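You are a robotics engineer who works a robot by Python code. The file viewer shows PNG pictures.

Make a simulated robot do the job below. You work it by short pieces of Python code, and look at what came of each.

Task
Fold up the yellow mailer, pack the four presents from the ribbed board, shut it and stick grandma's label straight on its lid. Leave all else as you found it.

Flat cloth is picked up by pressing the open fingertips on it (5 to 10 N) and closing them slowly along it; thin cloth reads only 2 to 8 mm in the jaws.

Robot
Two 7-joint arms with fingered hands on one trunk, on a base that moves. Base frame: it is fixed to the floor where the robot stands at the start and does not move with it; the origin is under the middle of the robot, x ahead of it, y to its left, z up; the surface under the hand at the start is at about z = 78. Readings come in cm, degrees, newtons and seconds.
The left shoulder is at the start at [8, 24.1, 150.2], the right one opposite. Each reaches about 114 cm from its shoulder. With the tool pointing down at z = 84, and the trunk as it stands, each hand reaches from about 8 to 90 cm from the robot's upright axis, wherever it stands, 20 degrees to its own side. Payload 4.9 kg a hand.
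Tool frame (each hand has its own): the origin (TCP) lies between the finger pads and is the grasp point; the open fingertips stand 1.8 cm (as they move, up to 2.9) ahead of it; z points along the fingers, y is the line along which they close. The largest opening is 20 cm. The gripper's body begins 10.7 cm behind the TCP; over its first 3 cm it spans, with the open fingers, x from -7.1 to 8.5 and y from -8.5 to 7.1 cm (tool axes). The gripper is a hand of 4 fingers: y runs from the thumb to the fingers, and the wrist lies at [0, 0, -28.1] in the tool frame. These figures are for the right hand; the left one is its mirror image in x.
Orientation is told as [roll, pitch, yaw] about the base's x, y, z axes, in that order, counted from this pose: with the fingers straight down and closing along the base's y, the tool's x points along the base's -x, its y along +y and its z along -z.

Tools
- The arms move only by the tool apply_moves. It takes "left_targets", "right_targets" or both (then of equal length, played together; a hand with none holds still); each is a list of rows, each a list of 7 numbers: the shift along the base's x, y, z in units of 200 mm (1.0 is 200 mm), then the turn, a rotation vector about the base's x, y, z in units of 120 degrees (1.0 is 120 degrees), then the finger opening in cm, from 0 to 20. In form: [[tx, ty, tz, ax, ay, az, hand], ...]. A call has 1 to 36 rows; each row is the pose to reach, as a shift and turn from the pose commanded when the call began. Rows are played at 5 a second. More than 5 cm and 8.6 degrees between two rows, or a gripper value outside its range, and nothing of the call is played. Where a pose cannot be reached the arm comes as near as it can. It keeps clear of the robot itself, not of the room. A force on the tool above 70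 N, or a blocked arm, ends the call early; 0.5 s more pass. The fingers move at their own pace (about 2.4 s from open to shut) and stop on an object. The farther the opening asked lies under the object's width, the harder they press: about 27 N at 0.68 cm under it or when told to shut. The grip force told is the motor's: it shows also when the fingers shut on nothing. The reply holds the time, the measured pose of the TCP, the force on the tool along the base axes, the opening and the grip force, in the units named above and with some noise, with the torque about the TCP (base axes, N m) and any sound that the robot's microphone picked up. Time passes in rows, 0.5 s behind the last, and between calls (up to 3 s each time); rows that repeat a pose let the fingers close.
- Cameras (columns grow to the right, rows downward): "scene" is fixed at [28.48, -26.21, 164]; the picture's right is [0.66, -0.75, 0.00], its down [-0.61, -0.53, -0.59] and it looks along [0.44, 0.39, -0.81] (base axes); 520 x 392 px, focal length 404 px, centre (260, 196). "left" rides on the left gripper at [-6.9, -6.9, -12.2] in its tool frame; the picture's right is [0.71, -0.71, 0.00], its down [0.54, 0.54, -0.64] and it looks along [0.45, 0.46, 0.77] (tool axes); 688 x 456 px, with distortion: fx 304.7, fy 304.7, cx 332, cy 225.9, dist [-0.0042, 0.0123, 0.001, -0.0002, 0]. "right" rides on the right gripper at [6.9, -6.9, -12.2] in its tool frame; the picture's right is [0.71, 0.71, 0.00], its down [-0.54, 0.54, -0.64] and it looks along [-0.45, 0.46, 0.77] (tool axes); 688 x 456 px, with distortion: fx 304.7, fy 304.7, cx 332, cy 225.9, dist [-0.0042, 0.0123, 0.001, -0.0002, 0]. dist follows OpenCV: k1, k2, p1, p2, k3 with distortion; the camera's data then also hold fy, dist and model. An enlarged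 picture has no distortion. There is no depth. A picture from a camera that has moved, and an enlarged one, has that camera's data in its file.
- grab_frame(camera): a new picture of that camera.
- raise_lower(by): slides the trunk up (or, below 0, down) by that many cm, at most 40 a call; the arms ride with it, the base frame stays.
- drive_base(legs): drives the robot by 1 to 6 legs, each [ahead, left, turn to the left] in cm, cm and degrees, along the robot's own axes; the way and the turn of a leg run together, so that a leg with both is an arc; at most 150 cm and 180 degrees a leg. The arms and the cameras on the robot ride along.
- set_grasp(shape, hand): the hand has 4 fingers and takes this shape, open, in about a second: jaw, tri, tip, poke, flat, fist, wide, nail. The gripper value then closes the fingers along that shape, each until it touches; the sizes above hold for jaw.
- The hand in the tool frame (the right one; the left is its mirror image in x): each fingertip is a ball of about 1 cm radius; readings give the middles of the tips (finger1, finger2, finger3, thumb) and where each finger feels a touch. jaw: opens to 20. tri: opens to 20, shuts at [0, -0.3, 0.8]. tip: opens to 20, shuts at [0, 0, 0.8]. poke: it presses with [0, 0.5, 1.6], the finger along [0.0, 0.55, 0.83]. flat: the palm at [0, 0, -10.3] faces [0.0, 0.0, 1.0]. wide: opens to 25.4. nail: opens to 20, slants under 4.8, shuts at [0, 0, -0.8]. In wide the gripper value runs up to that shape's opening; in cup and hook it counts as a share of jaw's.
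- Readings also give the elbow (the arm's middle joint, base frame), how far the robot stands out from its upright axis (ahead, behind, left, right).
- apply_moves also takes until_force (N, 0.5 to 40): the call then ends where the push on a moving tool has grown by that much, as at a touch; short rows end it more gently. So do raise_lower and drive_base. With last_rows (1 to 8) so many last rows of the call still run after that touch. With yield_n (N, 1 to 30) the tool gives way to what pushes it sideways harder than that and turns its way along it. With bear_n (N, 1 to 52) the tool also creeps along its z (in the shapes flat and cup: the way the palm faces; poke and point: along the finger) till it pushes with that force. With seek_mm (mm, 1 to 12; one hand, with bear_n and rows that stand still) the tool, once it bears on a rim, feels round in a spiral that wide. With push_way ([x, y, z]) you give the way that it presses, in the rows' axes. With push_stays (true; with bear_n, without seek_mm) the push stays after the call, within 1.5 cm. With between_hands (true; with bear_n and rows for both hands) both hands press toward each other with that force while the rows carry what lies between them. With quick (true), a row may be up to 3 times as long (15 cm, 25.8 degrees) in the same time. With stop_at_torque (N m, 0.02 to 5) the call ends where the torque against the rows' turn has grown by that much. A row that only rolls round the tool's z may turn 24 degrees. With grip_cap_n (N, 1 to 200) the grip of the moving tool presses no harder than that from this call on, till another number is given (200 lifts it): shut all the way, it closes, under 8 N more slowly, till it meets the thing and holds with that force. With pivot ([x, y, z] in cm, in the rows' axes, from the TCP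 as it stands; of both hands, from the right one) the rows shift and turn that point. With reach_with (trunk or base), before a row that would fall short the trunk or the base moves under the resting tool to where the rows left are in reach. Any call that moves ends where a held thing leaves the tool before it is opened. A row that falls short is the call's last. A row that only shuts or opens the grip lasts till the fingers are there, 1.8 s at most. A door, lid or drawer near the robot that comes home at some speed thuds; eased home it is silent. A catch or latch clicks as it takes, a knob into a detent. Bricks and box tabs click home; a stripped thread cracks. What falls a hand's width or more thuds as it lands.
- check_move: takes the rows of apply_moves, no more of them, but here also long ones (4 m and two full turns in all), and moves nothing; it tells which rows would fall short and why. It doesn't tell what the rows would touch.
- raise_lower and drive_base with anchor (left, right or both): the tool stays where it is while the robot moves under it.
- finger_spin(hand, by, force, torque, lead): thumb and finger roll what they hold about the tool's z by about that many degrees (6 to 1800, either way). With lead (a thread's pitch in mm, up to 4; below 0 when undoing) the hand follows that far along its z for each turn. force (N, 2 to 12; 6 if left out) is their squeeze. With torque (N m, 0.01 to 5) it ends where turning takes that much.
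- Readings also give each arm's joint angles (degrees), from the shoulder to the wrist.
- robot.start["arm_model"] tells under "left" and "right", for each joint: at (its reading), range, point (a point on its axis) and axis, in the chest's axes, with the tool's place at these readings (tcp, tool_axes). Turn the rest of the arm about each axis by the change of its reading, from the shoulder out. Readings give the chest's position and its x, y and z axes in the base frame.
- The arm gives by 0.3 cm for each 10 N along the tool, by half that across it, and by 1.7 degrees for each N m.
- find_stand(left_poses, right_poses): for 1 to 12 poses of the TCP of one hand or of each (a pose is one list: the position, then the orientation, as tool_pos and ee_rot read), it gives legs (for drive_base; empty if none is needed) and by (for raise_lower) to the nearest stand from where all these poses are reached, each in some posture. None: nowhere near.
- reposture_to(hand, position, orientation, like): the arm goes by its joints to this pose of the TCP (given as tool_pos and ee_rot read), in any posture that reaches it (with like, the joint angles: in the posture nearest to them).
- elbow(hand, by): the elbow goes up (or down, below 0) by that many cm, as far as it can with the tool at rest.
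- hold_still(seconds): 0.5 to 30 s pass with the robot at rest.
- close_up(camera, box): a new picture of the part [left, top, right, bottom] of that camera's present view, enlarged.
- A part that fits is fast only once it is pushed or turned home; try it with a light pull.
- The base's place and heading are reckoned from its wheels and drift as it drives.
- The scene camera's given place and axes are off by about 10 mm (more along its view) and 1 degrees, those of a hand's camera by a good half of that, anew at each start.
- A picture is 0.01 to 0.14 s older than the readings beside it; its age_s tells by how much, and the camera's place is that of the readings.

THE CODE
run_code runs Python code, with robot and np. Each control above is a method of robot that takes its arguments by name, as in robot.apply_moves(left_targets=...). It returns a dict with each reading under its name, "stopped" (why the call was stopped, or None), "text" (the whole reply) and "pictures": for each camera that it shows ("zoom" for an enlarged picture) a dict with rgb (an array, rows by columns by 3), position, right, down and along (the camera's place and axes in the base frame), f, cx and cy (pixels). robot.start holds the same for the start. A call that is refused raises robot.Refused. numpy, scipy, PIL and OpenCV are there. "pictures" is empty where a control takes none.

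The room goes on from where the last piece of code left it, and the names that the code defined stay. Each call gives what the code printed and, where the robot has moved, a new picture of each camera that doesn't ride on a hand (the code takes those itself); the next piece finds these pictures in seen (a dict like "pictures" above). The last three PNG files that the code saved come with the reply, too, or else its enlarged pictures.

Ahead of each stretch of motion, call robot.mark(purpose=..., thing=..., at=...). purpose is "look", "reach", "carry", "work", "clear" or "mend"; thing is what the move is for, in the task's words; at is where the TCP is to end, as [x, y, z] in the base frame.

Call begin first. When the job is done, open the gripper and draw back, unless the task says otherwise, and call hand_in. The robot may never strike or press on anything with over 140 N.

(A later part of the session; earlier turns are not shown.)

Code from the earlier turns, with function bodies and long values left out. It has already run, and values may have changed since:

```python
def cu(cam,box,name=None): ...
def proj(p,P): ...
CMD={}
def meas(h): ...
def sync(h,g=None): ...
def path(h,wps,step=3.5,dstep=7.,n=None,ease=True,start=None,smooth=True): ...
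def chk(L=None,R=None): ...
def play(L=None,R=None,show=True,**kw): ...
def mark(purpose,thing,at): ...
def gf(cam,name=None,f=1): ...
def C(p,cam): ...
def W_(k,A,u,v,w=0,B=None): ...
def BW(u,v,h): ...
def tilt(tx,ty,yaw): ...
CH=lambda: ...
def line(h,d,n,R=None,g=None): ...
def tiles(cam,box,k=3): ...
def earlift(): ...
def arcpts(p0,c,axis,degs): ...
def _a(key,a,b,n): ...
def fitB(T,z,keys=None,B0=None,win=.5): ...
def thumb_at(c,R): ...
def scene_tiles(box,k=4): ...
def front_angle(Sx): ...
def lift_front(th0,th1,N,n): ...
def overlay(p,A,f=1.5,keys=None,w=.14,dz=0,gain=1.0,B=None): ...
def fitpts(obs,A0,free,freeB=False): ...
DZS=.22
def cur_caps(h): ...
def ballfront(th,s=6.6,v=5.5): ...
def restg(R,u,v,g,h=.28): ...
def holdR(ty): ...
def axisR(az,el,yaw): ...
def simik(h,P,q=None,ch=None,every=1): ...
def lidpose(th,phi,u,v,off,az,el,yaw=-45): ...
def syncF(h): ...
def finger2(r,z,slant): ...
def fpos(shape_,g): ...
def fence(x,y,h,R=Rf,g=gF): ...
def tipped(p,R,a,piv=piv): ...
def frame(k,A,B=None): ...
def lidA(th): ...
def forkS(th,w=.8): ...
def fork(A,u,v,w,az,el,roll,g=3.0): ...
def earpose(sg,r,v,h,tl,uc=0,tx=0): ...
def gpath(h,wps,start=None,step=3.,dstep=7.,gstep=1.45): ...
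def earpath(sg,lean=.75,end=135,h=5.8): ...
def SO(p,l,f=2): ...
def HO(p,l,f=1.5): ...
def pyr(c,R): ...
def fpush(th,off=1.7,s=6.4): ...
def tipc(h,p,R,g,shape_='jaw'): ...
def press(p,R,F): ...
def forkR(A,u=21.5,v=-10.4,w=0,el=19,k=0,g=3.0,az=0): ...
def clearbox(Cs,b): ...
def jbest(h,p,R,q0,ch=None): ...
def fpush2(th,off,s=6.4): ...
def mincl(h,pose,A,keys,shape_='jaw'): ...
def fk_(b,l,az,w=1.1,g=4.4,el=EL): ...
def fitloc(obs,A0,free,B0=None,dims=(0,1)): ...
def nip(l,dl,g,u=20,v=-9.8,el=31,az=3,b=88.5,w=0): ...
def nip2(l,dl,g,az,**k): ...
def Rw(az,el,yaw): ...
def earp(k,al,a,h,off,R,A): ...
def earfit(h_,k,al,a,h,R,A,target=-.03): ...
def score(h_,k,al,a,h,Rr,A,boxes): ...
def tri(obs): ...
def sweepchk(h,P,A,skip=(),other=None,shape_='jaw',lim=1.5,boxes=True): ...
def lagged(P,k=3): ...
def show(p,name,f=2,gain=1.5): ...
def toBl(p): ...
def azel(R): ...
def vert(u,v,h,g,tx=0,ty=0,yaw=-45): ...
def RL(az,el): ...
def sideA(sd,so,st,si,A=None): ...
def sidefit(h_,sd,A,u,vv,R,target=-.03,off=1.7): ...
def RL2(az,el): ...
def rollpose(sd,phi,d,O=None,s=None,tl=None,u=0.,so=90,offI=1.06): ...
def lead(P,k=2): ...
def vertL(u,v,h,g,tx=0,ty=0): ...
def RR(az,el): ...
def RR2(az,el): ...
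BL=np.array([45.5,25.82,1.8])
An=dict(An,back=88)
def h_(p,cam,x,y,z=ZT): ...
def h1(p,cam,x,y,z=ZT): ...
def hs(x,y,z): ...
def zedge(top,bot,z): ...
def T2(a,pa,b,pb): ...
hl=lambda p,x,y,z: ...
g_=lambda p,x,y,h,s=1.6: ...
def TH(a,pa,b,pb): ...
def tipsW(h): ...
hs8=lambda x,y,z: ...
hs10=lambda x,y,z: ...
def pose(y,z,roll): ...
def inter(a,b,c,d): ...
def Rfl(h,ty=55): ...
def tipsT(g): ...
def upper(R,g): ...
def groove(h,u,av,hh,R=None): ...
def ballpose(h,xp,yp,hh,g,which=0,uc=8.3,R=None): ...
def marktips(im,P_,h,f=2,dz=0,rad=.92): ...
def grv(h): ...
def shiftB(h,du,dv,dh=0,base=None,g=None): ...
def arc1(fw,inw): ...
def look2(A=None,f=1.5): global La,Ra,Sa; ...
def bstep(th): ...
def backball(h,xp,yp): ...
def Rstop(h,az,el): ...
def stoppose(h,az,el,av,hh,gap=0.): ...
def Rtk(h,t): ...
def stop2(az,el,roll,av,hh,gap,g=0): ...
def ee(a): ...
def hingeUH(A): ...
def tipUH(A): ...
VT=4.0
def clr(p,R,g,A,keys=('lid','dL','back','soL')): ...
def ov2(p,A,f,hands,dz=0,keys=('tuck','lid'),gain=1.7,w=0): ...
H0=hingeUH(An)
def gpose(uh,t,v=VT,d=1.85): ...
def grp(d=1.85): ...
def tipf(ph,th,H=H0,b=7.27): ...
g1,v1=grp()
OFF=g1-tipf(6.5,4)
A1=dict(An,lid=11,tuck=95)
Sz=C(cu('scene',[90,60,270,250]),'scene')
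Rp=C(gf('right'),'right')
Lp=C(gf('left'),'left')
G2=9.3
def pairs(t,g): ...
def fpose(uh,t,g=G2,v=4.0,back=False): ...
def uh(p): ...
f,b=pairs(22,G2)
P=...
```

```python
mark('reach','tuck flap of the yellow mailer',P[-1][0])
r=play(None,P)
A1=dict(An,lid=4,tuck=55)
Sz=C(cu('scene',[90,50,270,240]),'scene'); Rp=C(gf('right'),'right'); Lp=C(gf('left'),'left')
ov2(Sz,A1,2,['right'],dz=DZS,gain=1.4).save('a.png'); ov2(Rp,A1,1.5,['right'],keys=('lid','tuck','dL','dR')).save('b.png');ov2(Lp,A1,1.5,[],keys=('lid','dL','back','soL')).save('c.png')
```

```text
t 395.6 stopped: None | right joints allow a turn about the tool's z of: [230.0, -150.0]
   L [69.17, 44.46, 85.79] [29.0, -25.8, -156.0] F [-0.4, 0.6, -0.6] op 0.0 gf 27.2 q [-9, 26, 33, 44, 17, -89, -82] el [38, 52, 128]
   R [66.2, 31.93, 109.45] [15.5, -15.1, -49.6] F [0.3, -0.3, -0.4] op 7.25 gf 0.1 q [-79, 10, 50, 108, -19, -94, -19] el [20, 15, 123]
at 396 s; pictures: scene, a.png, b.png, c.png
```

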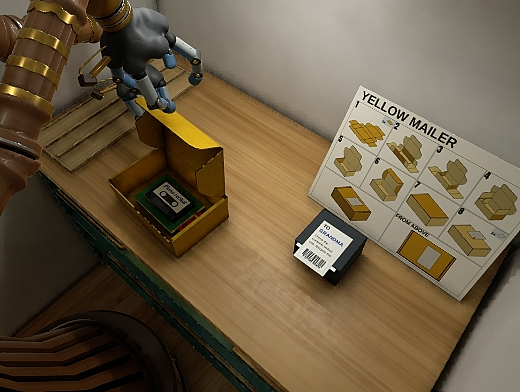

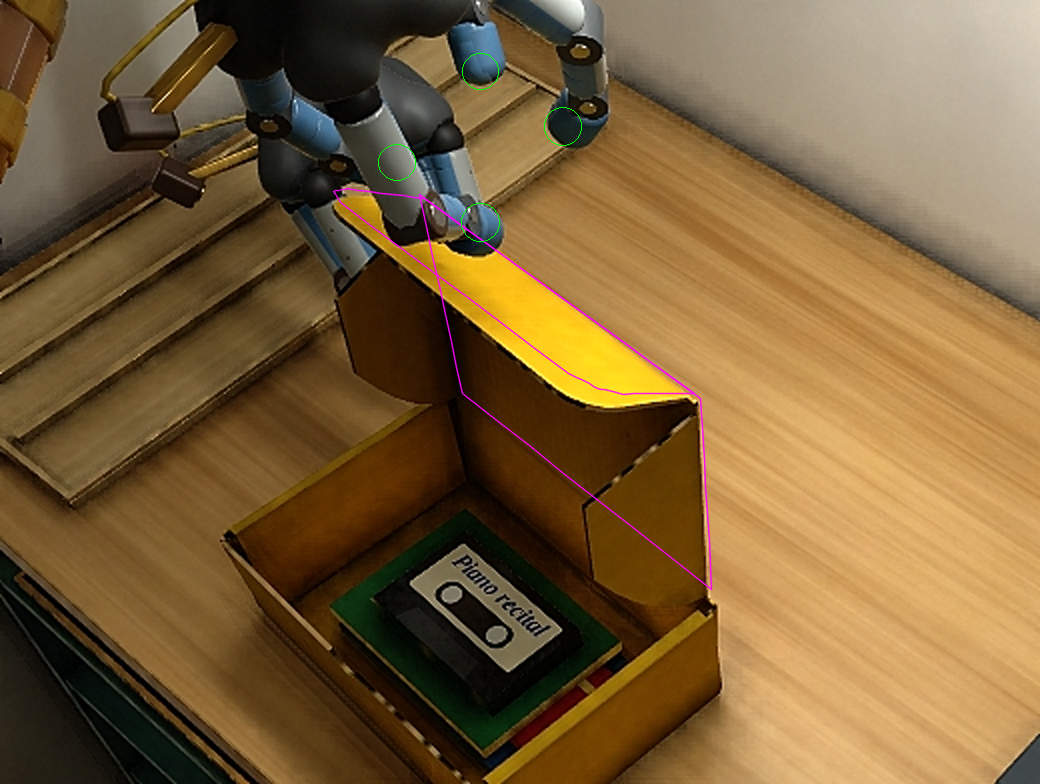

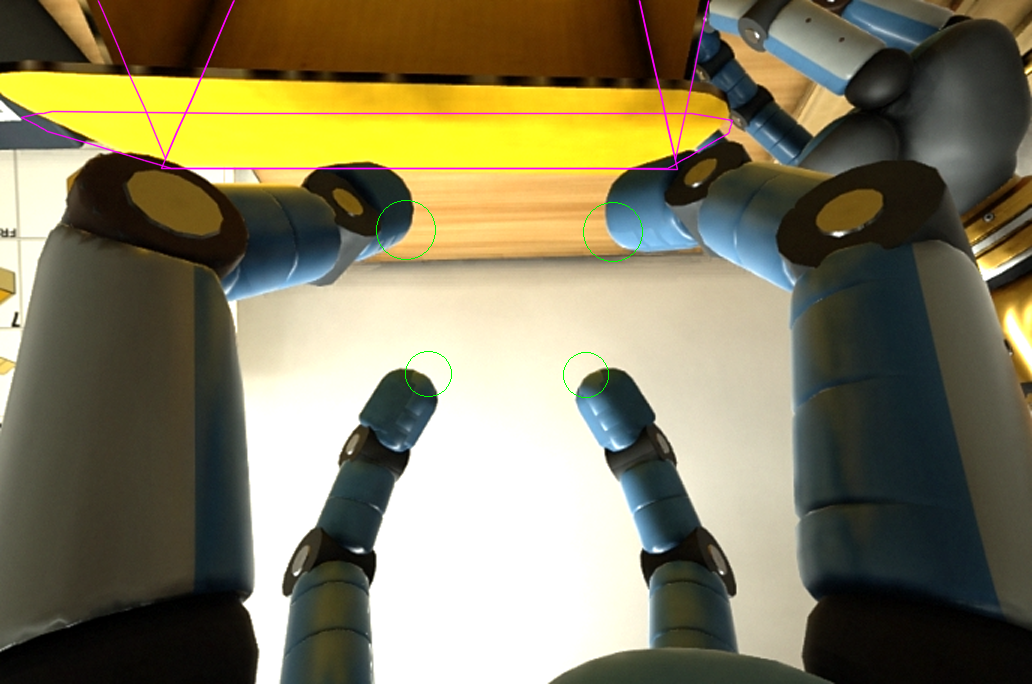

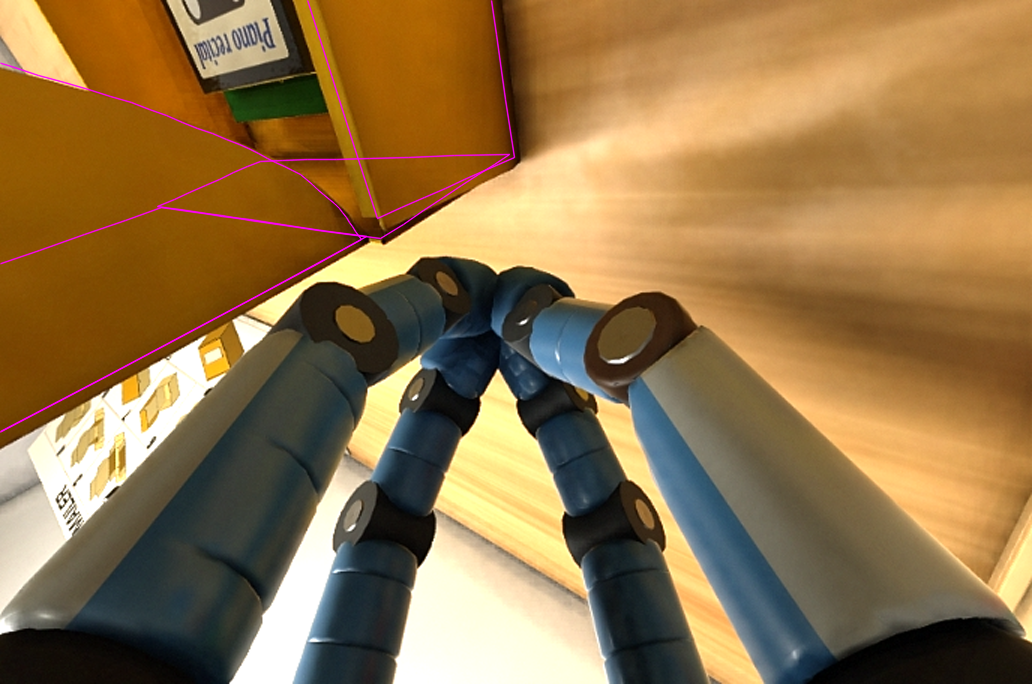

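```python
sync('right',G2)
A1=dict(An,lid=4,tuck=65)
Sz=C(cu('scene',[130,80,250,200]),'scene'); Rp=C(gf('right'),'right')
ov2(Sz,A1,2,[],dz=DZS,gain=1.3,w=0).save('a.png'); ov2(Rp,A1,1.5,[],keys=('lid','tuck','dL','dR')).save('b.png')
print(uh(CMD['right'][0]+pairs(22,G2)[0]), tipUH(A1))
```

```text
[ 5.91839729 28.96289468] [ 3.12097094 26.65881915]
at 396 s; pictures: a.png, b.png
```

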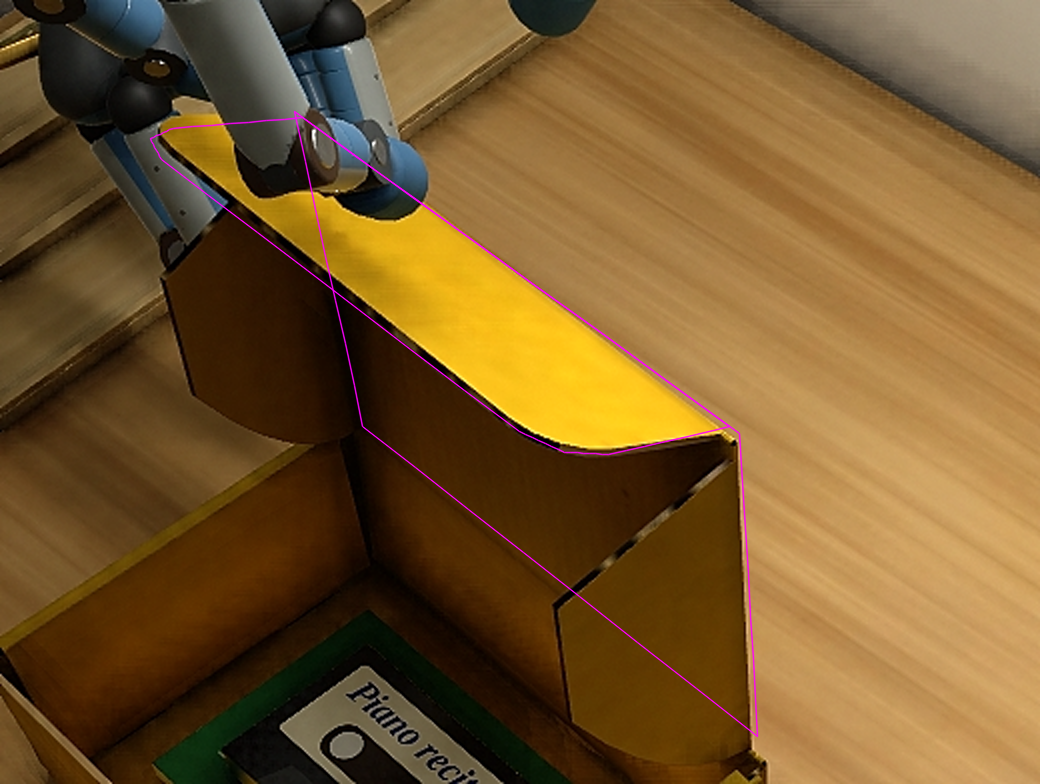

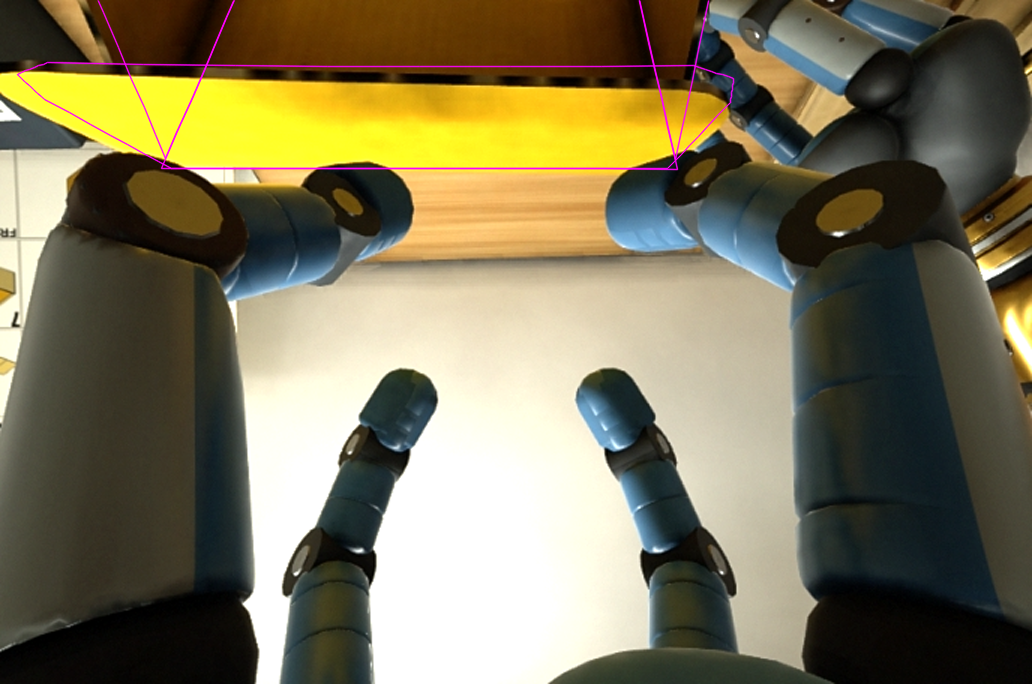

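```python
BL[2]=-3.1
An.update(lid=4,tuck=63)
HZ=H0+np.array([0,.3])
def ballpos(ph,th,b,t,H=None,gap=0.):
    H=HZ if H is None else H
    ps=ph+th; rel=ps-90-t           # face normal relative to the hand axis (neg: outer side of finger)
    rr=np.interp(rel,[-60,-25,0,40],[1.15,1.03,.96,.92])
    return H+15.35*ee(ph)+b*ee(ps)+(0.14+rr+gap)*ee(ps-90)
def rollpath(seq,b0,ps0,t0,H=None):
    out=[];As=[];bs=[]
    for ph,th,t in seq:
        b=b0-1.0*np.radians((ph+th-ps0)-(t-t0)); bs.append(b)
        out.append(fpose(ballpos(ph,th,b,t,H),t)); As.append(dict(An,lid=ph+6.7,tuck=th))
    return out,As,bs
seq=[(-2.7,63,22),(-1,67,22),(1.5,72,22),(4.5,78,22),(8.5,84,22),(14,88,22),(20,89.5,22),(26,90,22),(32,91,22),(38,92,22),(43,93,22),(47,94,22),(50,95,22),(52,95,22)]
PR,As,bs=rollpath(seq,6.1,60.3,22)
PR=[fpose(ballpos(-2.7,63,6.05,22,gap=.7),22)]+PR; As=[As[0]]+As
print(np.round(bs,2))
STOP=stop2(12,52,0,9.5,7.1,0.75)
sync('left',0)
k0=5; mv=path('left',[STOP],n=6)
PL=[tuple(CMD['left'])]*k0+mv+[STOP]*(len(PR)-k0-6)
sweepchk('right',PR,As,other=PL,lim=1.2)
for p,A in zip(PL,As): print(round(A['lid']),clr(*p,A))
chk(PL,PR)
for ph,th in((52,95),(58,95),(63,95),(70,95)): print(ph,th,tipf(ph,th).round(2))
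print(uh(W_('front',An,-15.7,0,0)))
```

```text
[6.1  6.   5.87 5.71 5.54 5.37 5.24 5.13 5.01 4.88 4.78 4.69 4.62 4.59]
   0 [ 65.6  32.  108.8] [ 16. -15. -50.] 9.3 [(1.0, 'd0', 'tuck'), (1.0, 'd3', 'tuck')] 
   1 [ 65.2  32.  108.2] [ 16. -15. -50.] 9.3 [(0.3, 'd0', 'tuck'), (0.3, 'd3', 'tuck')] 
   2 [ 64.5  32.1 107.7] [ 16. -15. -50.] 9.3 [(0.3, 'd0', 'tuck'), (0.3, 'd3', 'tuck')] 
   3 [ 63.5  32.1 106.9] [ 16. -15. -50.] 9.3 [(0.3, 'd0', 'tuck'), (0.3, 'd3', 'tuck')] 
   4 [ 62.5  32.2 106. ] [ 16. -15. -50.] 9.3 [(0.3, 'd0', 'tuck'), (0.3, 'd3', 'tuck')] 
   5 [ 61.3  32.3 104.8] [ 16. -15. -50.] 9.3 [(0.3, 'd0', 'tuck'), (0.3, 'd3', 'tuck')] 
   6 [ 60.   32.3 103.6] [ 16. -15. -50.] 9.3 [(0.2, 'd0', 'tuck'), (0.2, 'd3', 'tuck')] 
   7 [ 58.6  32.4 102.5] [ 16. -15. -50.] 9.3 [(0.2, 'd0', 'tuck'), (0.2, 'd3', 'tuck')] 
   8 [ 57.4  32.5 101.3] [ 16. -15. -50.] 9.3 [(0.2, 'd0', 'tuck'), (0.2, 'd3', 'tuck')] 
   9 [56.3 32.5 99.9] [ 16. -15. -50.] 9.3 [(0.2, 'd0', 'tuck'), (0.2, 'd3', 'tuck')] 
   10 [55.3 32.6 98.5] [ 16. -15. -50.] 9.3 [(0.1, 'd0', 'tuck'), (0.1, 'd3', 'tuck')] 
   11 [54.6 32.6 97.3] [ 16. -15. -50.] 9.3 [(0.1, 'd0', 'tuck'), (0.1, 'd3', 'tuck')] 
   12 [54.2 32.6 96.2] [ 16. -15. -50.] 9.3 [(0.1, 'd0', 'tuck'), (0.1, 'd3', 'tuck')] 
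   13 [53.9 32.7 95.4] [ 16. -15. -50.] 9.3 [(0.1, 'd0', 'tuck'), (0.1, 'd3', 'tuck')] 
   14 [53.7 32.7 94.9] [ 16. -15. -50.] 9.3 [(0.0, 'd0', 'tuck'), (0.0, 'd3', 'tuck')] 
4 {'lid': (3.63, 'd0'), 'dL': (3.66, 'd0'), 'back': (2.87, 'd0'), 'soL': (3.03, 'd0')}
4 {'lid': (3.63, 'd0'), 'dL': (3.66, 'd0'), 'back': (2.87, 'd0'), 'soL': (3.03, 'd0')}
6 {'lid': (3.63, 'd0'), 'dL': (3.66, 'd0'), 'back': (2.87, 'd0'), 'soL': (3.03, 'd0')}
8 {'lid': (3.63, 'd0'), 'dL': (3.66, 'd0'), 'back': (2.87, 'd0'), 'soL': (3.03, 'd0')}
11 {'lid': (3.63, 'd0'), 'dL': (3.67, 'd0'), 'back': (2.87, 'd0'), 'soL': (3.03, 'd0')}
15 {'lid': (2.86, 'd0'), 'dL': (2.91, 'd0'), 'back': (2.13, 'd0'), 'soL': (2.39, 'd0')}
21 {'lid': (2.0, 'd0'), 'dL': (2.05, 'd0'), 'back': (1.34, 'd0'), 'soL': (1.73, 'd0')}
27 {'lid': (1.09, 'd0'), 'dL': (1.15, 'd0'), 'back': (0.59, 'd0'), 'soL': (1.19, 'd0')}
33 {'lid': (0.45, 'd0'), 'dL': (0.52, 'd0'), 'back': (0.35, 'd0'), 'soL': (1.1, 'd0')}
39 {'lid': (0.35, 'd0'), 'dL': (0.44, 'd0'), 'back': (0.35, 'd0'), 'soL': (1.42, 'd0')}
45 {'lid': (0.35, 'd0'), 'dL': (0.76, 'd0'), 'back': (0.35, 'd0'), 'soL': (1.27, 'm3')}
50 {'lid': (0.35, 'd0'), 'dL': (0.78, 'd0'), 'back': (0.35, 'd0'), 'soL': (1.27, 'm3')}
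54 {'lid': (0.35, 'd0'), 'dL': (0.79, 'd0'), 'back': (0.35, 'd0'), 'soL': (1.27, 'm3')}
57 {'lid': (0.35, 'd0'), 'dL': (0.8, 'd0'), 'back': (0.35, 'd0'), 'soL': (1.27, 'm3')}
59 {'lid': (0.35, 'd0'), 'dL': (0.81, 'd0'), 'back': (0.35, 'd0'), 'soL': (1.27, 'm3')}
check: every row is in reach
left fingertips at the last pose, as now bent (base frame): [[68.0, 37.2, 85.4], [69.4, 37.0, 85.2], [69.8, 38.0, 84.5], [68.5, 38.2, 84.5]]
right fingertips at the last pose, as now bent (base frame): [[50.7, 36.8, 92.8], [57.9, 36.4, 95.7], [57.5, 28.7, 95.7], [50.3, 29.0, 92.8]]
52 95 [-7.22 11.3 ]
58 95 [-7.48  9.6 ]
63 95 [-7.57  8.17]
70 95 [-7.47  6.17]
[-8.39495764  7.92548873]
at 396 s; pictures: scene
```

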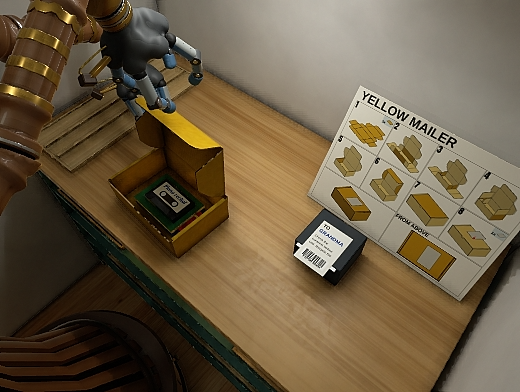

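```python
mark('work','lid of the yellow mailer',PR[-1][0])
r=play(PL,PR)
A1=As[-1]
Sz=C(cu('scene',[80,90,260,270]),'scene'); Rp=C(gf('right'),'right'); Lp=C(gf('left'),'left')
ov2(Sz,A1,2,['right'],dz=DZS,gain=1.3,keys=('lid','tuck','front','dR')).save('a.png'); ov2(Rp,A1,1.5,['right'],keys=('lid','tuck','front'),gain=1.4).save('b.png');ov2(Lp,A1,1.5,[],keys=('lid','dL','back','soL')).save('c.png')
```

```text
t 399.9 stopped: None | right_touch: [[5.61, 0.49, 1.97], [0.53, 5.11, 1.06], -, -] / left joints allow a turn about the tool's z of: [100.0, -270.0] / right joints allow a turn about the tool's z of: [160.0, -180.0]
   L [69.08, 38.25, 85.39] [28.7, -26.1, -157.0] F [0.4, 0.6, -0.5] op 0.0 gf 26.8 q [-14, 26, 32, 43, 19, -86, -78] el [38, 50, 128]
   R [53.92, 32.55, 95.06] [16.0, -15.5, -50.0] F [-1.1, -1.6, 2.0] op 9.26 gf 0.0 q [-87, -10, 36, 103, -12, -82, 11] el [17, 0, 122]
at 400 s; pictures: scene, a.png, b.png, c.png
```

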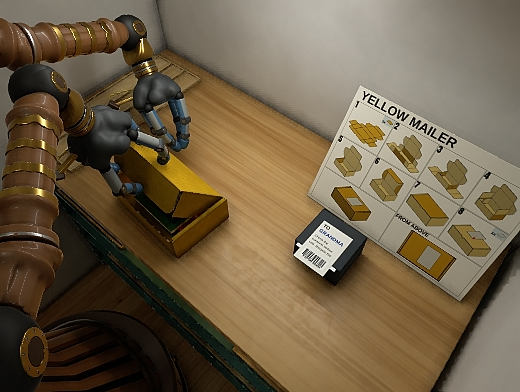

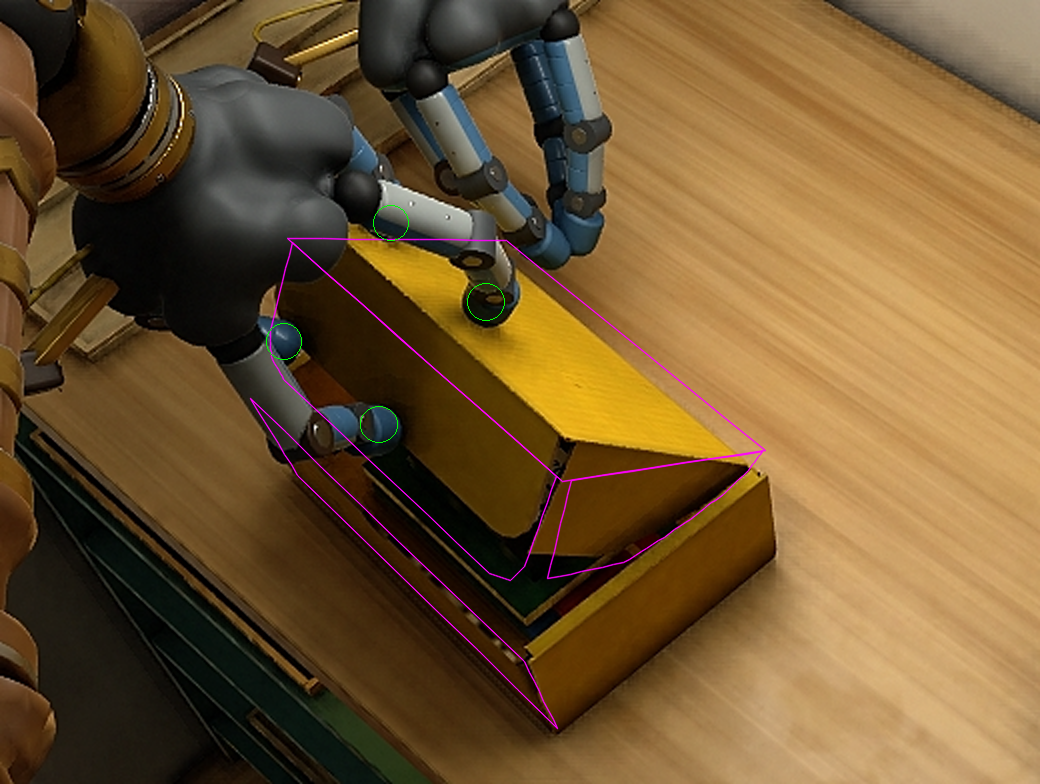

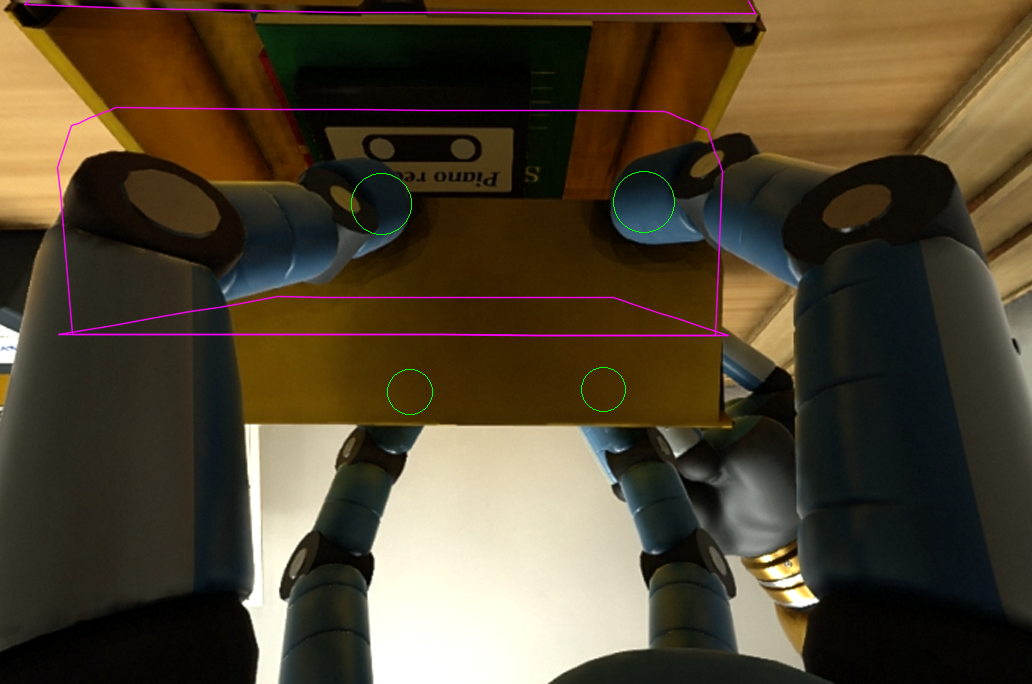

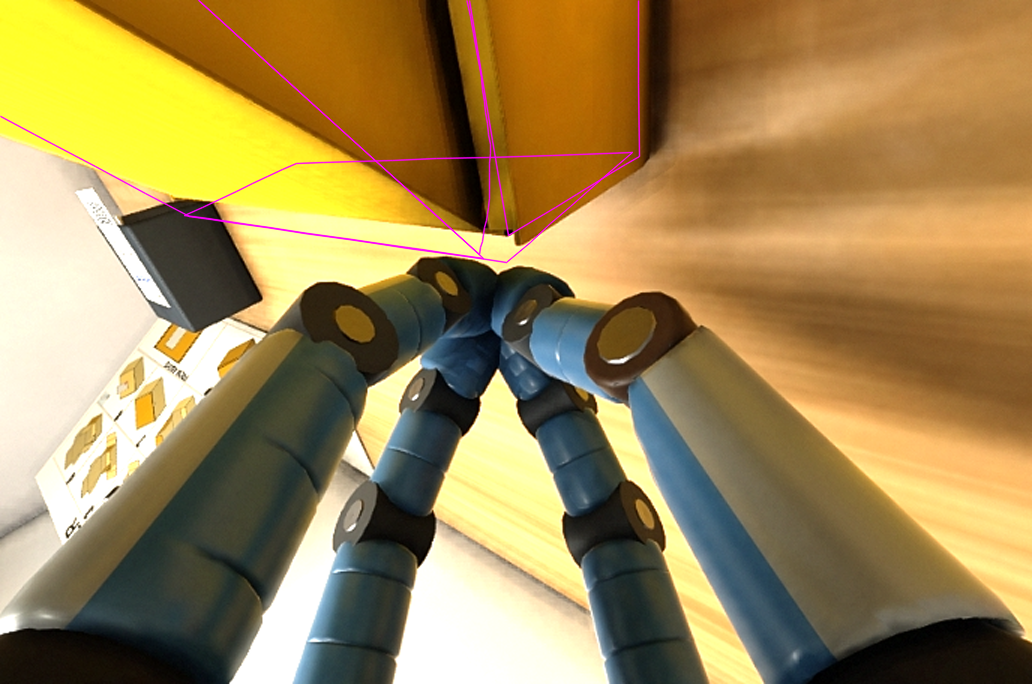

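```python
def px(x,y,f): return np.array([(x-(f-1)/2)/f,(y-(f-1)/2)/f])
from scipy.optimize import least_squares
def lineres(pic,pt,a,b):
    A_,B_=proj(pic,np.array([a,b])); d=(B_-A_)/np.linalg.norm(B_-A_); return d[0]*(pt-A_)[1]-d[1]*(pt-A_)[0]
def mk(x): return dict(An,back=x[0],lid=x[1],tuck=x[2])
def resid(x):
    A=mk(x); o=[]; z3=np.array([0,0,.3]); zs=np.array([0,0,DZS])
    o+=list(proj(Sz,(W_('lid',A,31.11,-11.2,-.14)+zs)[None])[0]-px(567,438,2))
    o+=list(proj(Sz,(W_('lid',A,15.76,-11.2,-.14)+zs)[None])[0]-px(750,465,2))
    o.append(lineres(Sz,px(440,480,2),W_('tuck',A,38.38,-8,-.14)+zs,W_('tuck',A,38.38,0,-.14)+zs))
    o.append(lineres(Rp,px(500,425,1.5),W_('lid',A,31.2,-2,-.14)+z3,W_('lid',A,31.2,6,-.14)+z3))
    o.append(lineres(Rp,px(500,198,1.5),W_('tuck',A,38.38,-2,-.14)+z3,W_('tuck',A,38.38,6,-.14)+z3))
    return np.array(o)
s=least_squares(resid,[90,42,100]); print(s.x,s.fun.round(1))
A2=mk(s.x); print(hingeUH(A2),tipUH(A2))
def bcoord(A):
    R,t=frame('tuck',A); out=[]
    for T in tipsW('right'): out.append((R.T@(T-[0,0,.3]-t)-[31.11,0,0]).round(2))
    R,t=frame('lid',A)
    for T in tipsW('right'): out.append((R.T@(T-[0,0,.3]-t)-[31.11,0,0]).round(2))
    return out
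print(bcoord(A2))
ov2(Sz,A2,2,['right'],dz=DZS,gain=1.6,keys=('lid','tuck','front','dR'),w=-.14).save('a.png'); ov2(Rp,A2,1.5,['right'],keys=('lid','tuck','front'),gain=1.8,dz=.3,w=-.14).save('b.png');ov2(Lp,A2,1.5,[],keys=('lid','dL','back','soL'),dz=.3,w=-.14).save('c.png')
```

```text
[ 93.81481975  35.81308526 112.28884746] [ 1.4 -0.6 -1.6 -0.8 -1.3 -0.5  1.6]
[7.39838925 7.98262886] [-5.81420931 13.39117712]
[array([ 6.76,  7.81, -1.21]), array([0.54, 7.87, 4.15]), array([ 0.44, -0.16,  4.07]), array([ 6.73, -0.09, -1.  ]), array([-1.45,  7.81,  6.71]), array([-4.05,  7.87, -1.07]), array([-3.94, -0.16, -1.13]), array([-1.63, -0.09,  6.61])]
at 400 s; pictures: a.png, b.png, c.png
```

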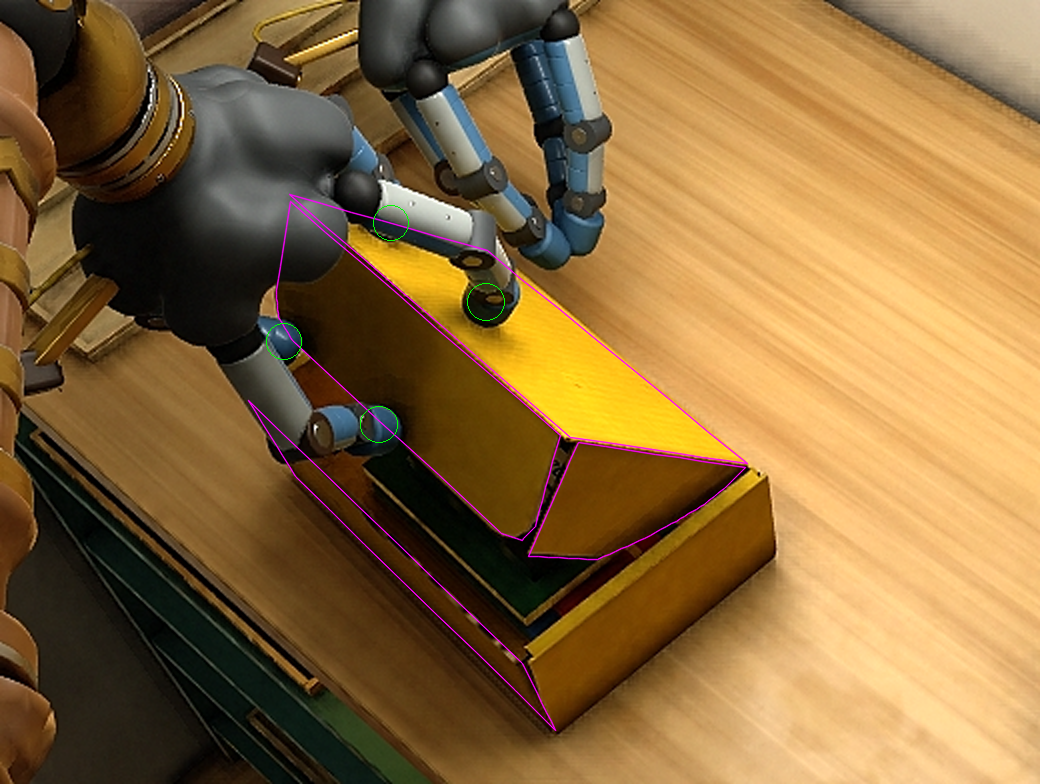

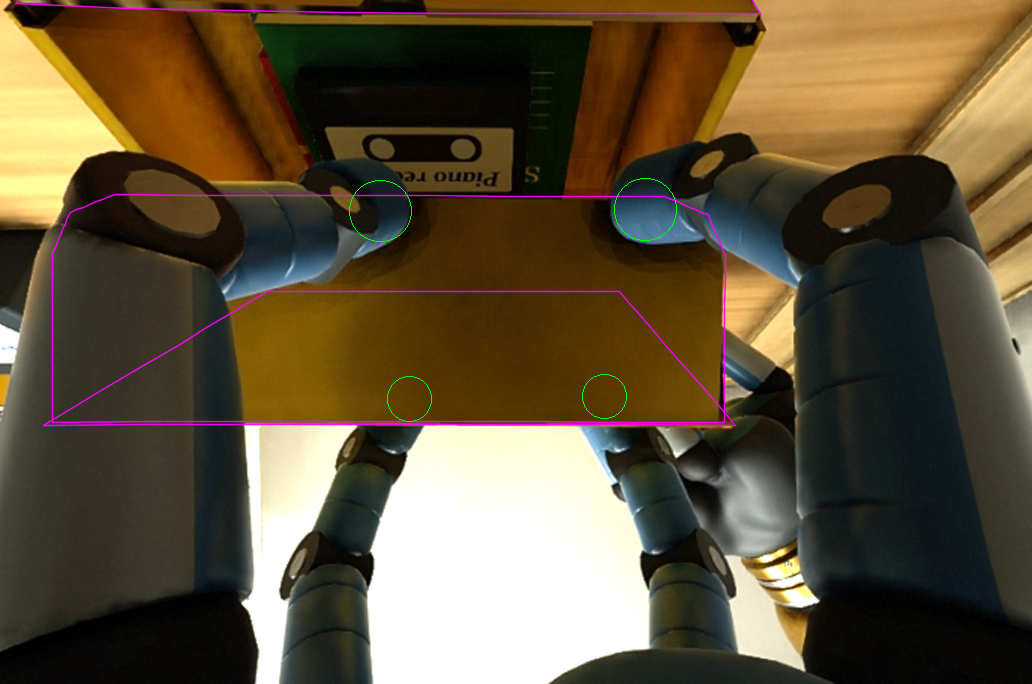

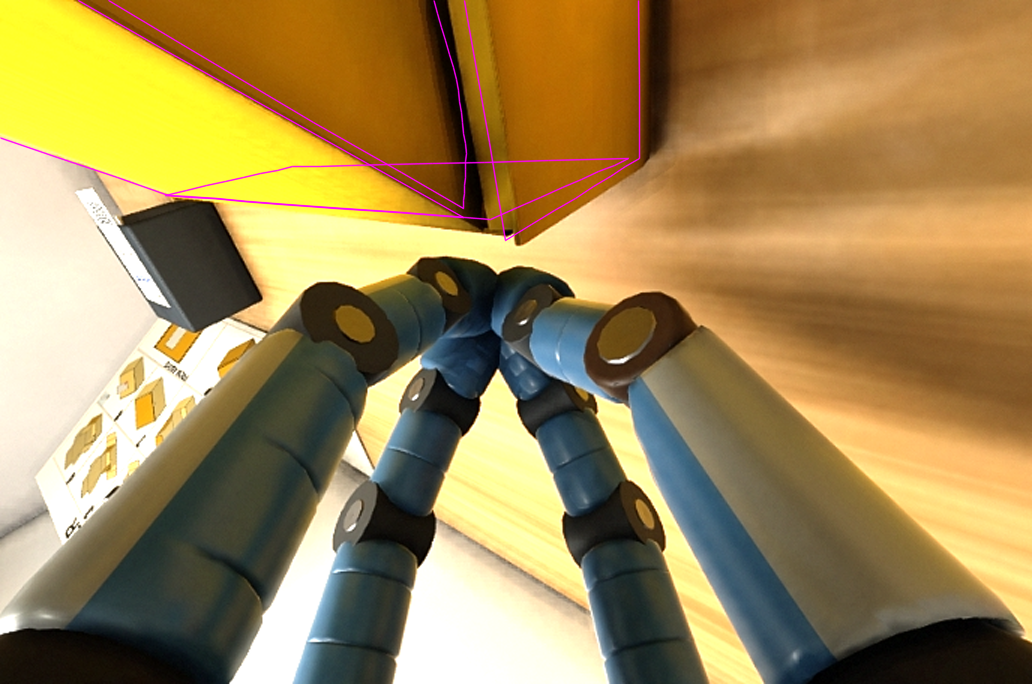

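```python
An.update(back=93.3,lid=36.3,tuck=112)
HZ=hingeUH(An)+np.array([0,.3]); print(HZ)
def cage(ph,th,t,H=None,w=8.0,rf=1.1,rb=1.1):
    H=HZ if H is None else H; Cr=H+15.35*ee(ph); d=w*np.array([-np.cos(np.radians(t)),-np.sin(np.radians(t))])
    # front = Cr+b*ee(ph+th)+rf*ee(ph+th-90); back = Cr-a*ee(ph)+rb*ee(ph-90)
    M=np.c_[ee(ph+th),ee(ph)]; b,a=np.linalg.solve(M,d-rf*ee(ph+th-90)+rb*ee(ph-90))
    return Cr+b*ee(ph+th)+rf*ee(ph+th-90),b,a
sync('right',G2); sync('left',0)
print('now',uh(CMD['right'][0]+pairs(22,G2)[0]),cage(39.6,112,22))
seq=[(42,111.3),(45,110.3),(48,109.3),(51,108.3),(54,107.5),(56,107)]
PR=[];As=[]
for ph,th in seq:
    f,b,a=cage(ph,th,22); PR.append(fpose(f,22)); As.append(dict(An,lid=ph-3.3,tuck=th)); print(ph,th,f.round(2),round(b,2),round(a,2),tipf(ph,th,HZ).round(2))
for ph,th in((62,107),(65,106),(68,105),(70,104)):
    f,b,a=cage(ph,th,22); print(ph,th,f.round(2),round(b,2),round(a,2),tipf(ph,th,HZ).round(2))
print(clr(*CMD['left'],An))
ST2=(CMD['left'][0]+BW(-1.0,0,0)-BW(0,0,0),CMD['left'][1],0); print(clr(*ST2,An))
PL=path('left',[ST2],n=3)+[ST2]*3
sweepchk('right',PR,As,other=PL,lim=1.2)
```

```text
[7.46869803 8.28699984]
now [-6.43118278 14.57289468] (array([-6.41943846, 14.8375342 ]), np.float64(6.593576947521904), np.float64(3.869054284716957))
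42 111.3 [-6.69 14.42] 6.46 4.06 [-6.07 13.2 ]
45 110.3 [-7.01 13.9 ] 6.27 4.27 [-6.42 12.54]
48 109.3 [-7.29 13.38] 6.07 4.47 [-6.74 11.85]
51 108.3 [-7.56 12.87] 5.85 4.67 [-7.03 11.15]
54 107.5 [-7.77 12.34] 5.61 4.88 [-7.26 10.42]
56 107 [-7.9  11.98] 5.45 5.01 [-7.38  9.92]
62 107 [-8.1  10.87] 4.92 5.53 [-7.47  8.36]
65 106 [-8.25 10.38] 4.63 5.67 [-7.58  7.59]
68 105 [-8.38  9.88] 4.32 5.81 [-7.65  6.82]
70 104 [-8.48  9.57] 4.11 5.87 [-7.72  6.31]
{'lid': (1.72, 'd0'), 'dL': (1.9, 'm0'), 'back': (1.72, 'd0'), 'soL': (1.35, 'm3')}
{'lid': (0.76, 'd0'), 'dL': (1.11, 'd0'), 'back': (0.77, 'd0'), 'soL': (0.45, 'd3')}
   0 [53.7 32.7 94.9] [ 16. -15. -50.] 9.3 [(0.1, 'd0', 'tuck'), (0.1, 'd1', 'lid'), (0.1, 'd2', 'lid')] 
   1 [53.4 32.7 94.4] [ 16. -15. -50.] 9.3 [(0.0, 'd0', 'tuck'), (0.0, 'd3', 'tuck'), (0.1, 'd1', 'lid')] 
   2 [53.1 32.7 93.9] [ 16. -15. -50.] 9.3 [(0.0, 'd0', 'tuck'), (0.0, 'd3', 'tuck'), (0.1, 'd1', 'lid')] 
   3 [52.8 32.7 93.4] [ 16. -15. -50.] 9.3 [(0.0, 'd0', 'tuck'), (0.0, 'd3', 'tuck'), (0.1, 'd1', 'lid')] 
   4 [52.6 32.7 92.8] [ 16. -15. -50.] 9.3 [(0.0, 'd0', 'tuck'), (0.0, 'd3', 'tuck'), (0.2, 'd1', 'lid')] 
   5 [52.5 32.7 92.5] [ 16. -15. -50.] 9.3 [(-0.0, 'd0', 'tuck'), (-0.0, 'd3', 'tuck'), (0.2, 'd1', 'lid')]
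at 400 s; pictures: none, as the robot has not moved
```

```python
OFF2=np.array([0,-.15])
PR=[fpose(cage(ph,th,22)[0]+OFF2,22) for ph,th in seq]
mark('work','lid of the yellow mailer',PR[-1][0])
r=play(PL,PR)
A1=As[-1]
Sz=C(cu('scene',[80,110,250,270]),'scene'); Rp=C(gf('right'),'right'); Lp=C(gf('left'),'left')
ov2(Sz,A1,2,['right'],dz=DZS,gain=1.8,keys=('lid','tuck','front','dR'),w=-.14).save('a.png'); ov2(Rp,A1,1.5,[],keys=('lid','tuck','front'),gain=1.8,dz=.3,w=-.14).save('b.png');ov2(Lp,A1,1.5,[],keys=('lid','dL','back','soL'),dz=.3,w=-.14,gain=1.4).save('c.png')
```

```text
t 401.5 stopped: None | right_touch: [[5.73, 0.62, 2.02], [0.66, 5.65, 2.0], [-5.65, -0.46, 1.99], -] / left joints allow a turn about the tool's z of: [100.0, -270.0] / right joints allow a turn about the tool's z of: [160.0, -190.0]
   L [68.01, 38.18, 85.44] [28.7, -26.1, -157.0] F [-0.6, 0.5, 0.5] op 0.0 gf 27.3 q [-16, 24, 32, 47, 21, -87, -77] el [36, 49, 127]
   R [52.24, 33.01, 92.37] [16.2, -15.4, -50.6] F [-0.2, -0.2, 2.8] op 9.2 gf 0.1 q [-90, -11, 36, 100, -13, -80, 15] el [18, 0, 122]
at 402 s; pictures: scene, a.png, b.png, c.png
```

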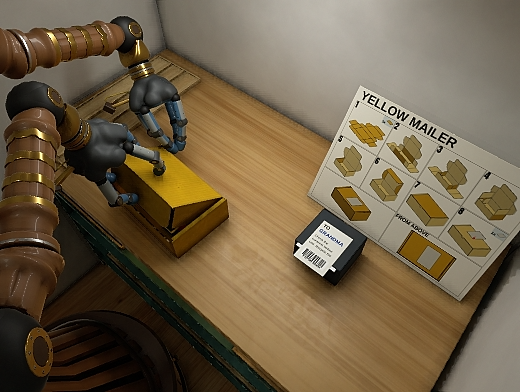

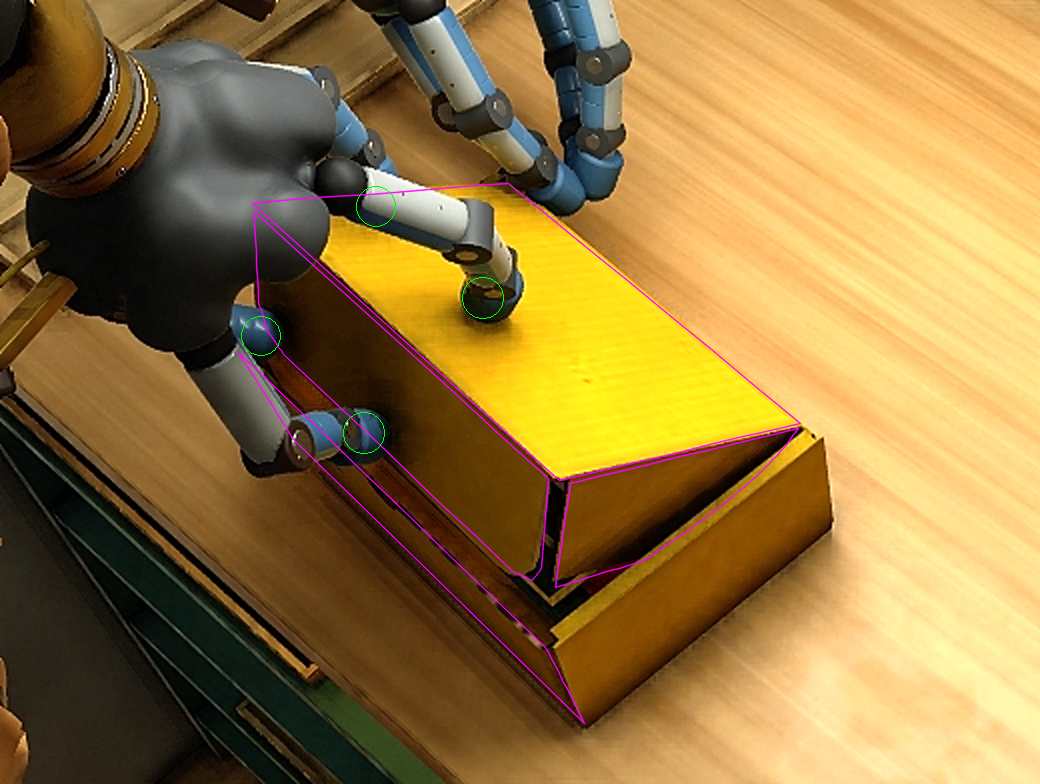

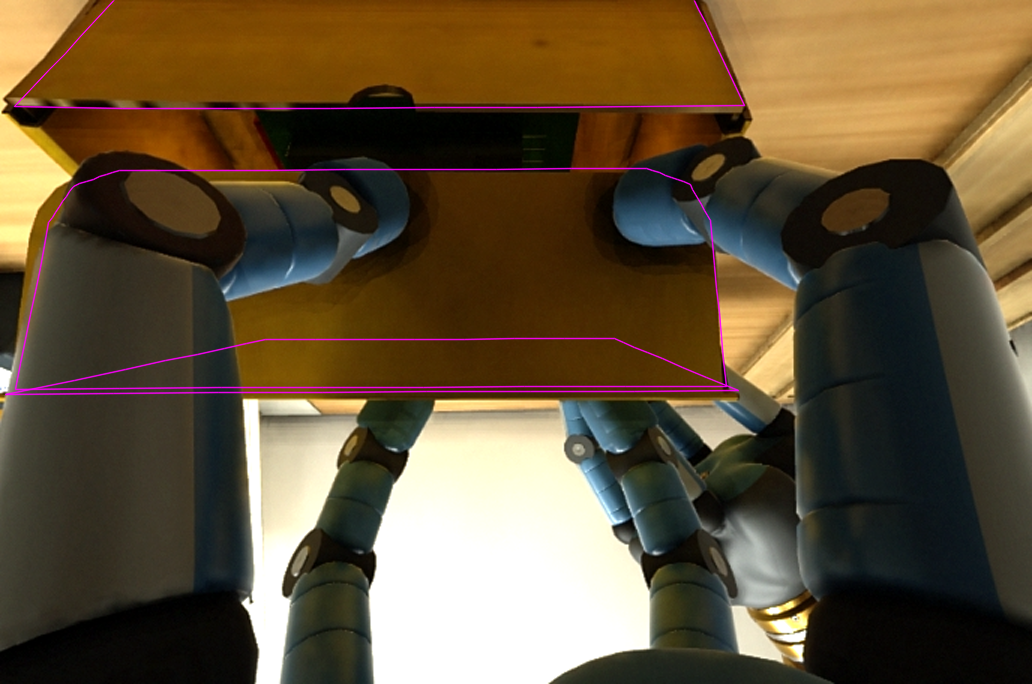

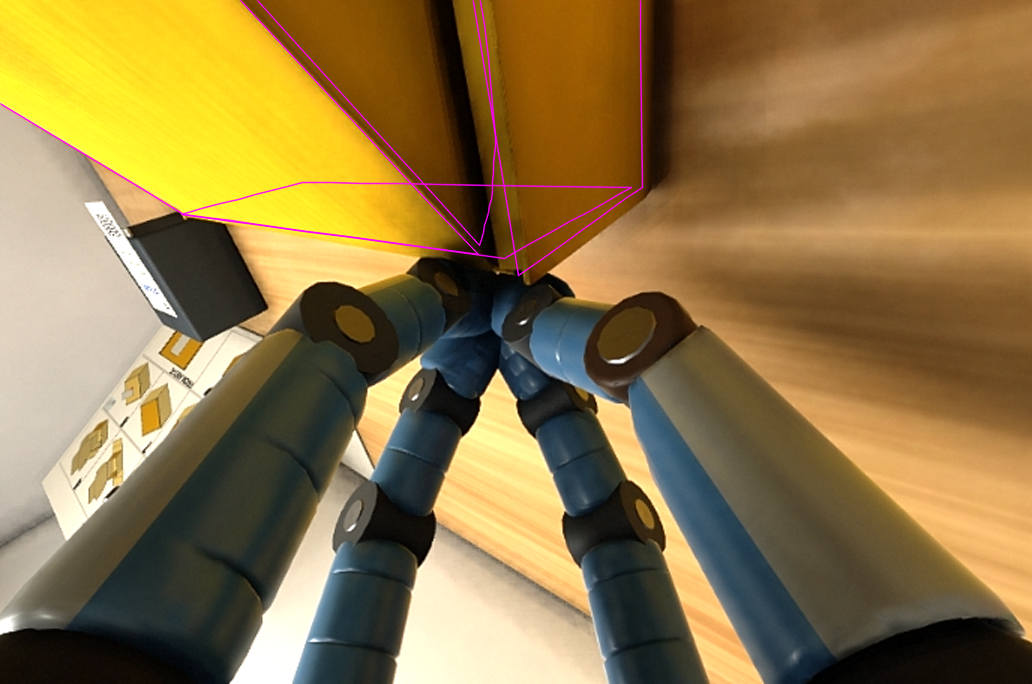

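```python
seq=[(59,107),(62,107),(65,106),(68,105)]
PR=[fpose(cage(ph,th,22)[0]+OFF2,22) for ph,th in seq]; As=[dict(An,lid=ph-3.3,tuck=th) for ph,th in seq]
def backpose(ph,t,s0=9.54):
    s=s0-0.95*np.radians((ph-68)+(22-t)); return fpose(HZ+s*ee(ph)+1.1*ee(ph-90)+OFF2,t,back=True)
for ph,t,th in((71,17.5,103),(74.5,12.5,100),(78,8,97),(81,4.5,94.5),(83.5,2,92),(85,1,90.5)):
    PR.append(backpose(ph,t)); As.append(dict(An,lid=ph-3.3,tuck=th))
sweepchk('right',PR,As,other=[CMD['left']],lim=1.0); chk(None,PR)
```

```text
0 [52.3 32.7 91.8] [ 16. -15. -50.] 9.3 [(-0.0, 'd0', 'tuck'), (0.0, 'd1', 'lid'), (0.0, 'd2', 'lid')] 
   1 [52.3 32.8 91.2] [ 16. -15. -50.] 9.3 [(-0.1, 'd0', 'tuck'), (-0.1, 'd3', 'tuck'), (0.0, 'd1', 'lid')] 
   2 [52.1 32.8 90.7] [ 16. -15. -50.] 9.3 [(-0.1, 'd0', 'tuck'), (-0.1, 'd3', 'tuck'), (0.0, 'd1', 'lid')] 
   3 [52.  32.8 90.2] [ 16. -15. -50.] 9.3 [(-0.1, 'd0', 'tuck'), (-0.1, 'd3', 'tuck'), (0.0, 'd1', 'lid')] 
   4 [51.8 32.8 90.1] [ 13. -12. -49.] 9.3 [(0.1, 'd0', 'tuck'), (0.1, 'd1', 'lid'), (0.1, 'd2', 'lid')] 
   5 [51.7 32.8 89.8] [  9.  -9. -49.] 9.3 [(0.1, 'd1', 'lid'), (0.1, 'd2', 'lid'), (0.3, 'd0', 'tuck')] 
   6 [51.7 32.8 89.6] [  6.  -6. -48.] 9.3 [(0.1, 'd1', 'lid'), (0.1, 'd2', 'lid'), (0.3, 'd0', 'tuck')] 
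   7 [51.7 32.8 89.4] [  3.  -3. -48.] 9.3 [(0.1, 'd1', 'lid'), (0.1, 'd2', 'lid'), (0.3, 'd0', 'tuck')] 
   8 [51.7 32.8 89.2] [  1.  -1. -48.] 9.3 [(0.1, 'd1', 'lid'), (0.1, 'd2', 'lid'), (0.3, 'd0', 'lid')] 
   9 [51.7 32.8 89. ] [  1.  -1. -48.] 9.3 [(0.1, 'd1', 'lid'), (0.1, 'd2', 'lid'), (0.4, 'd0', 'lid')] 
check: every row is in reach
right fingertips at the last pose, as now bent (base frame): [[47.8, 37.2, 88.0], [55.9, 36.8, 88.2], [55.4, 28.7, 88.1], [47.4, 29.3, 87.9]]
at 402 s; pictures: scene
```

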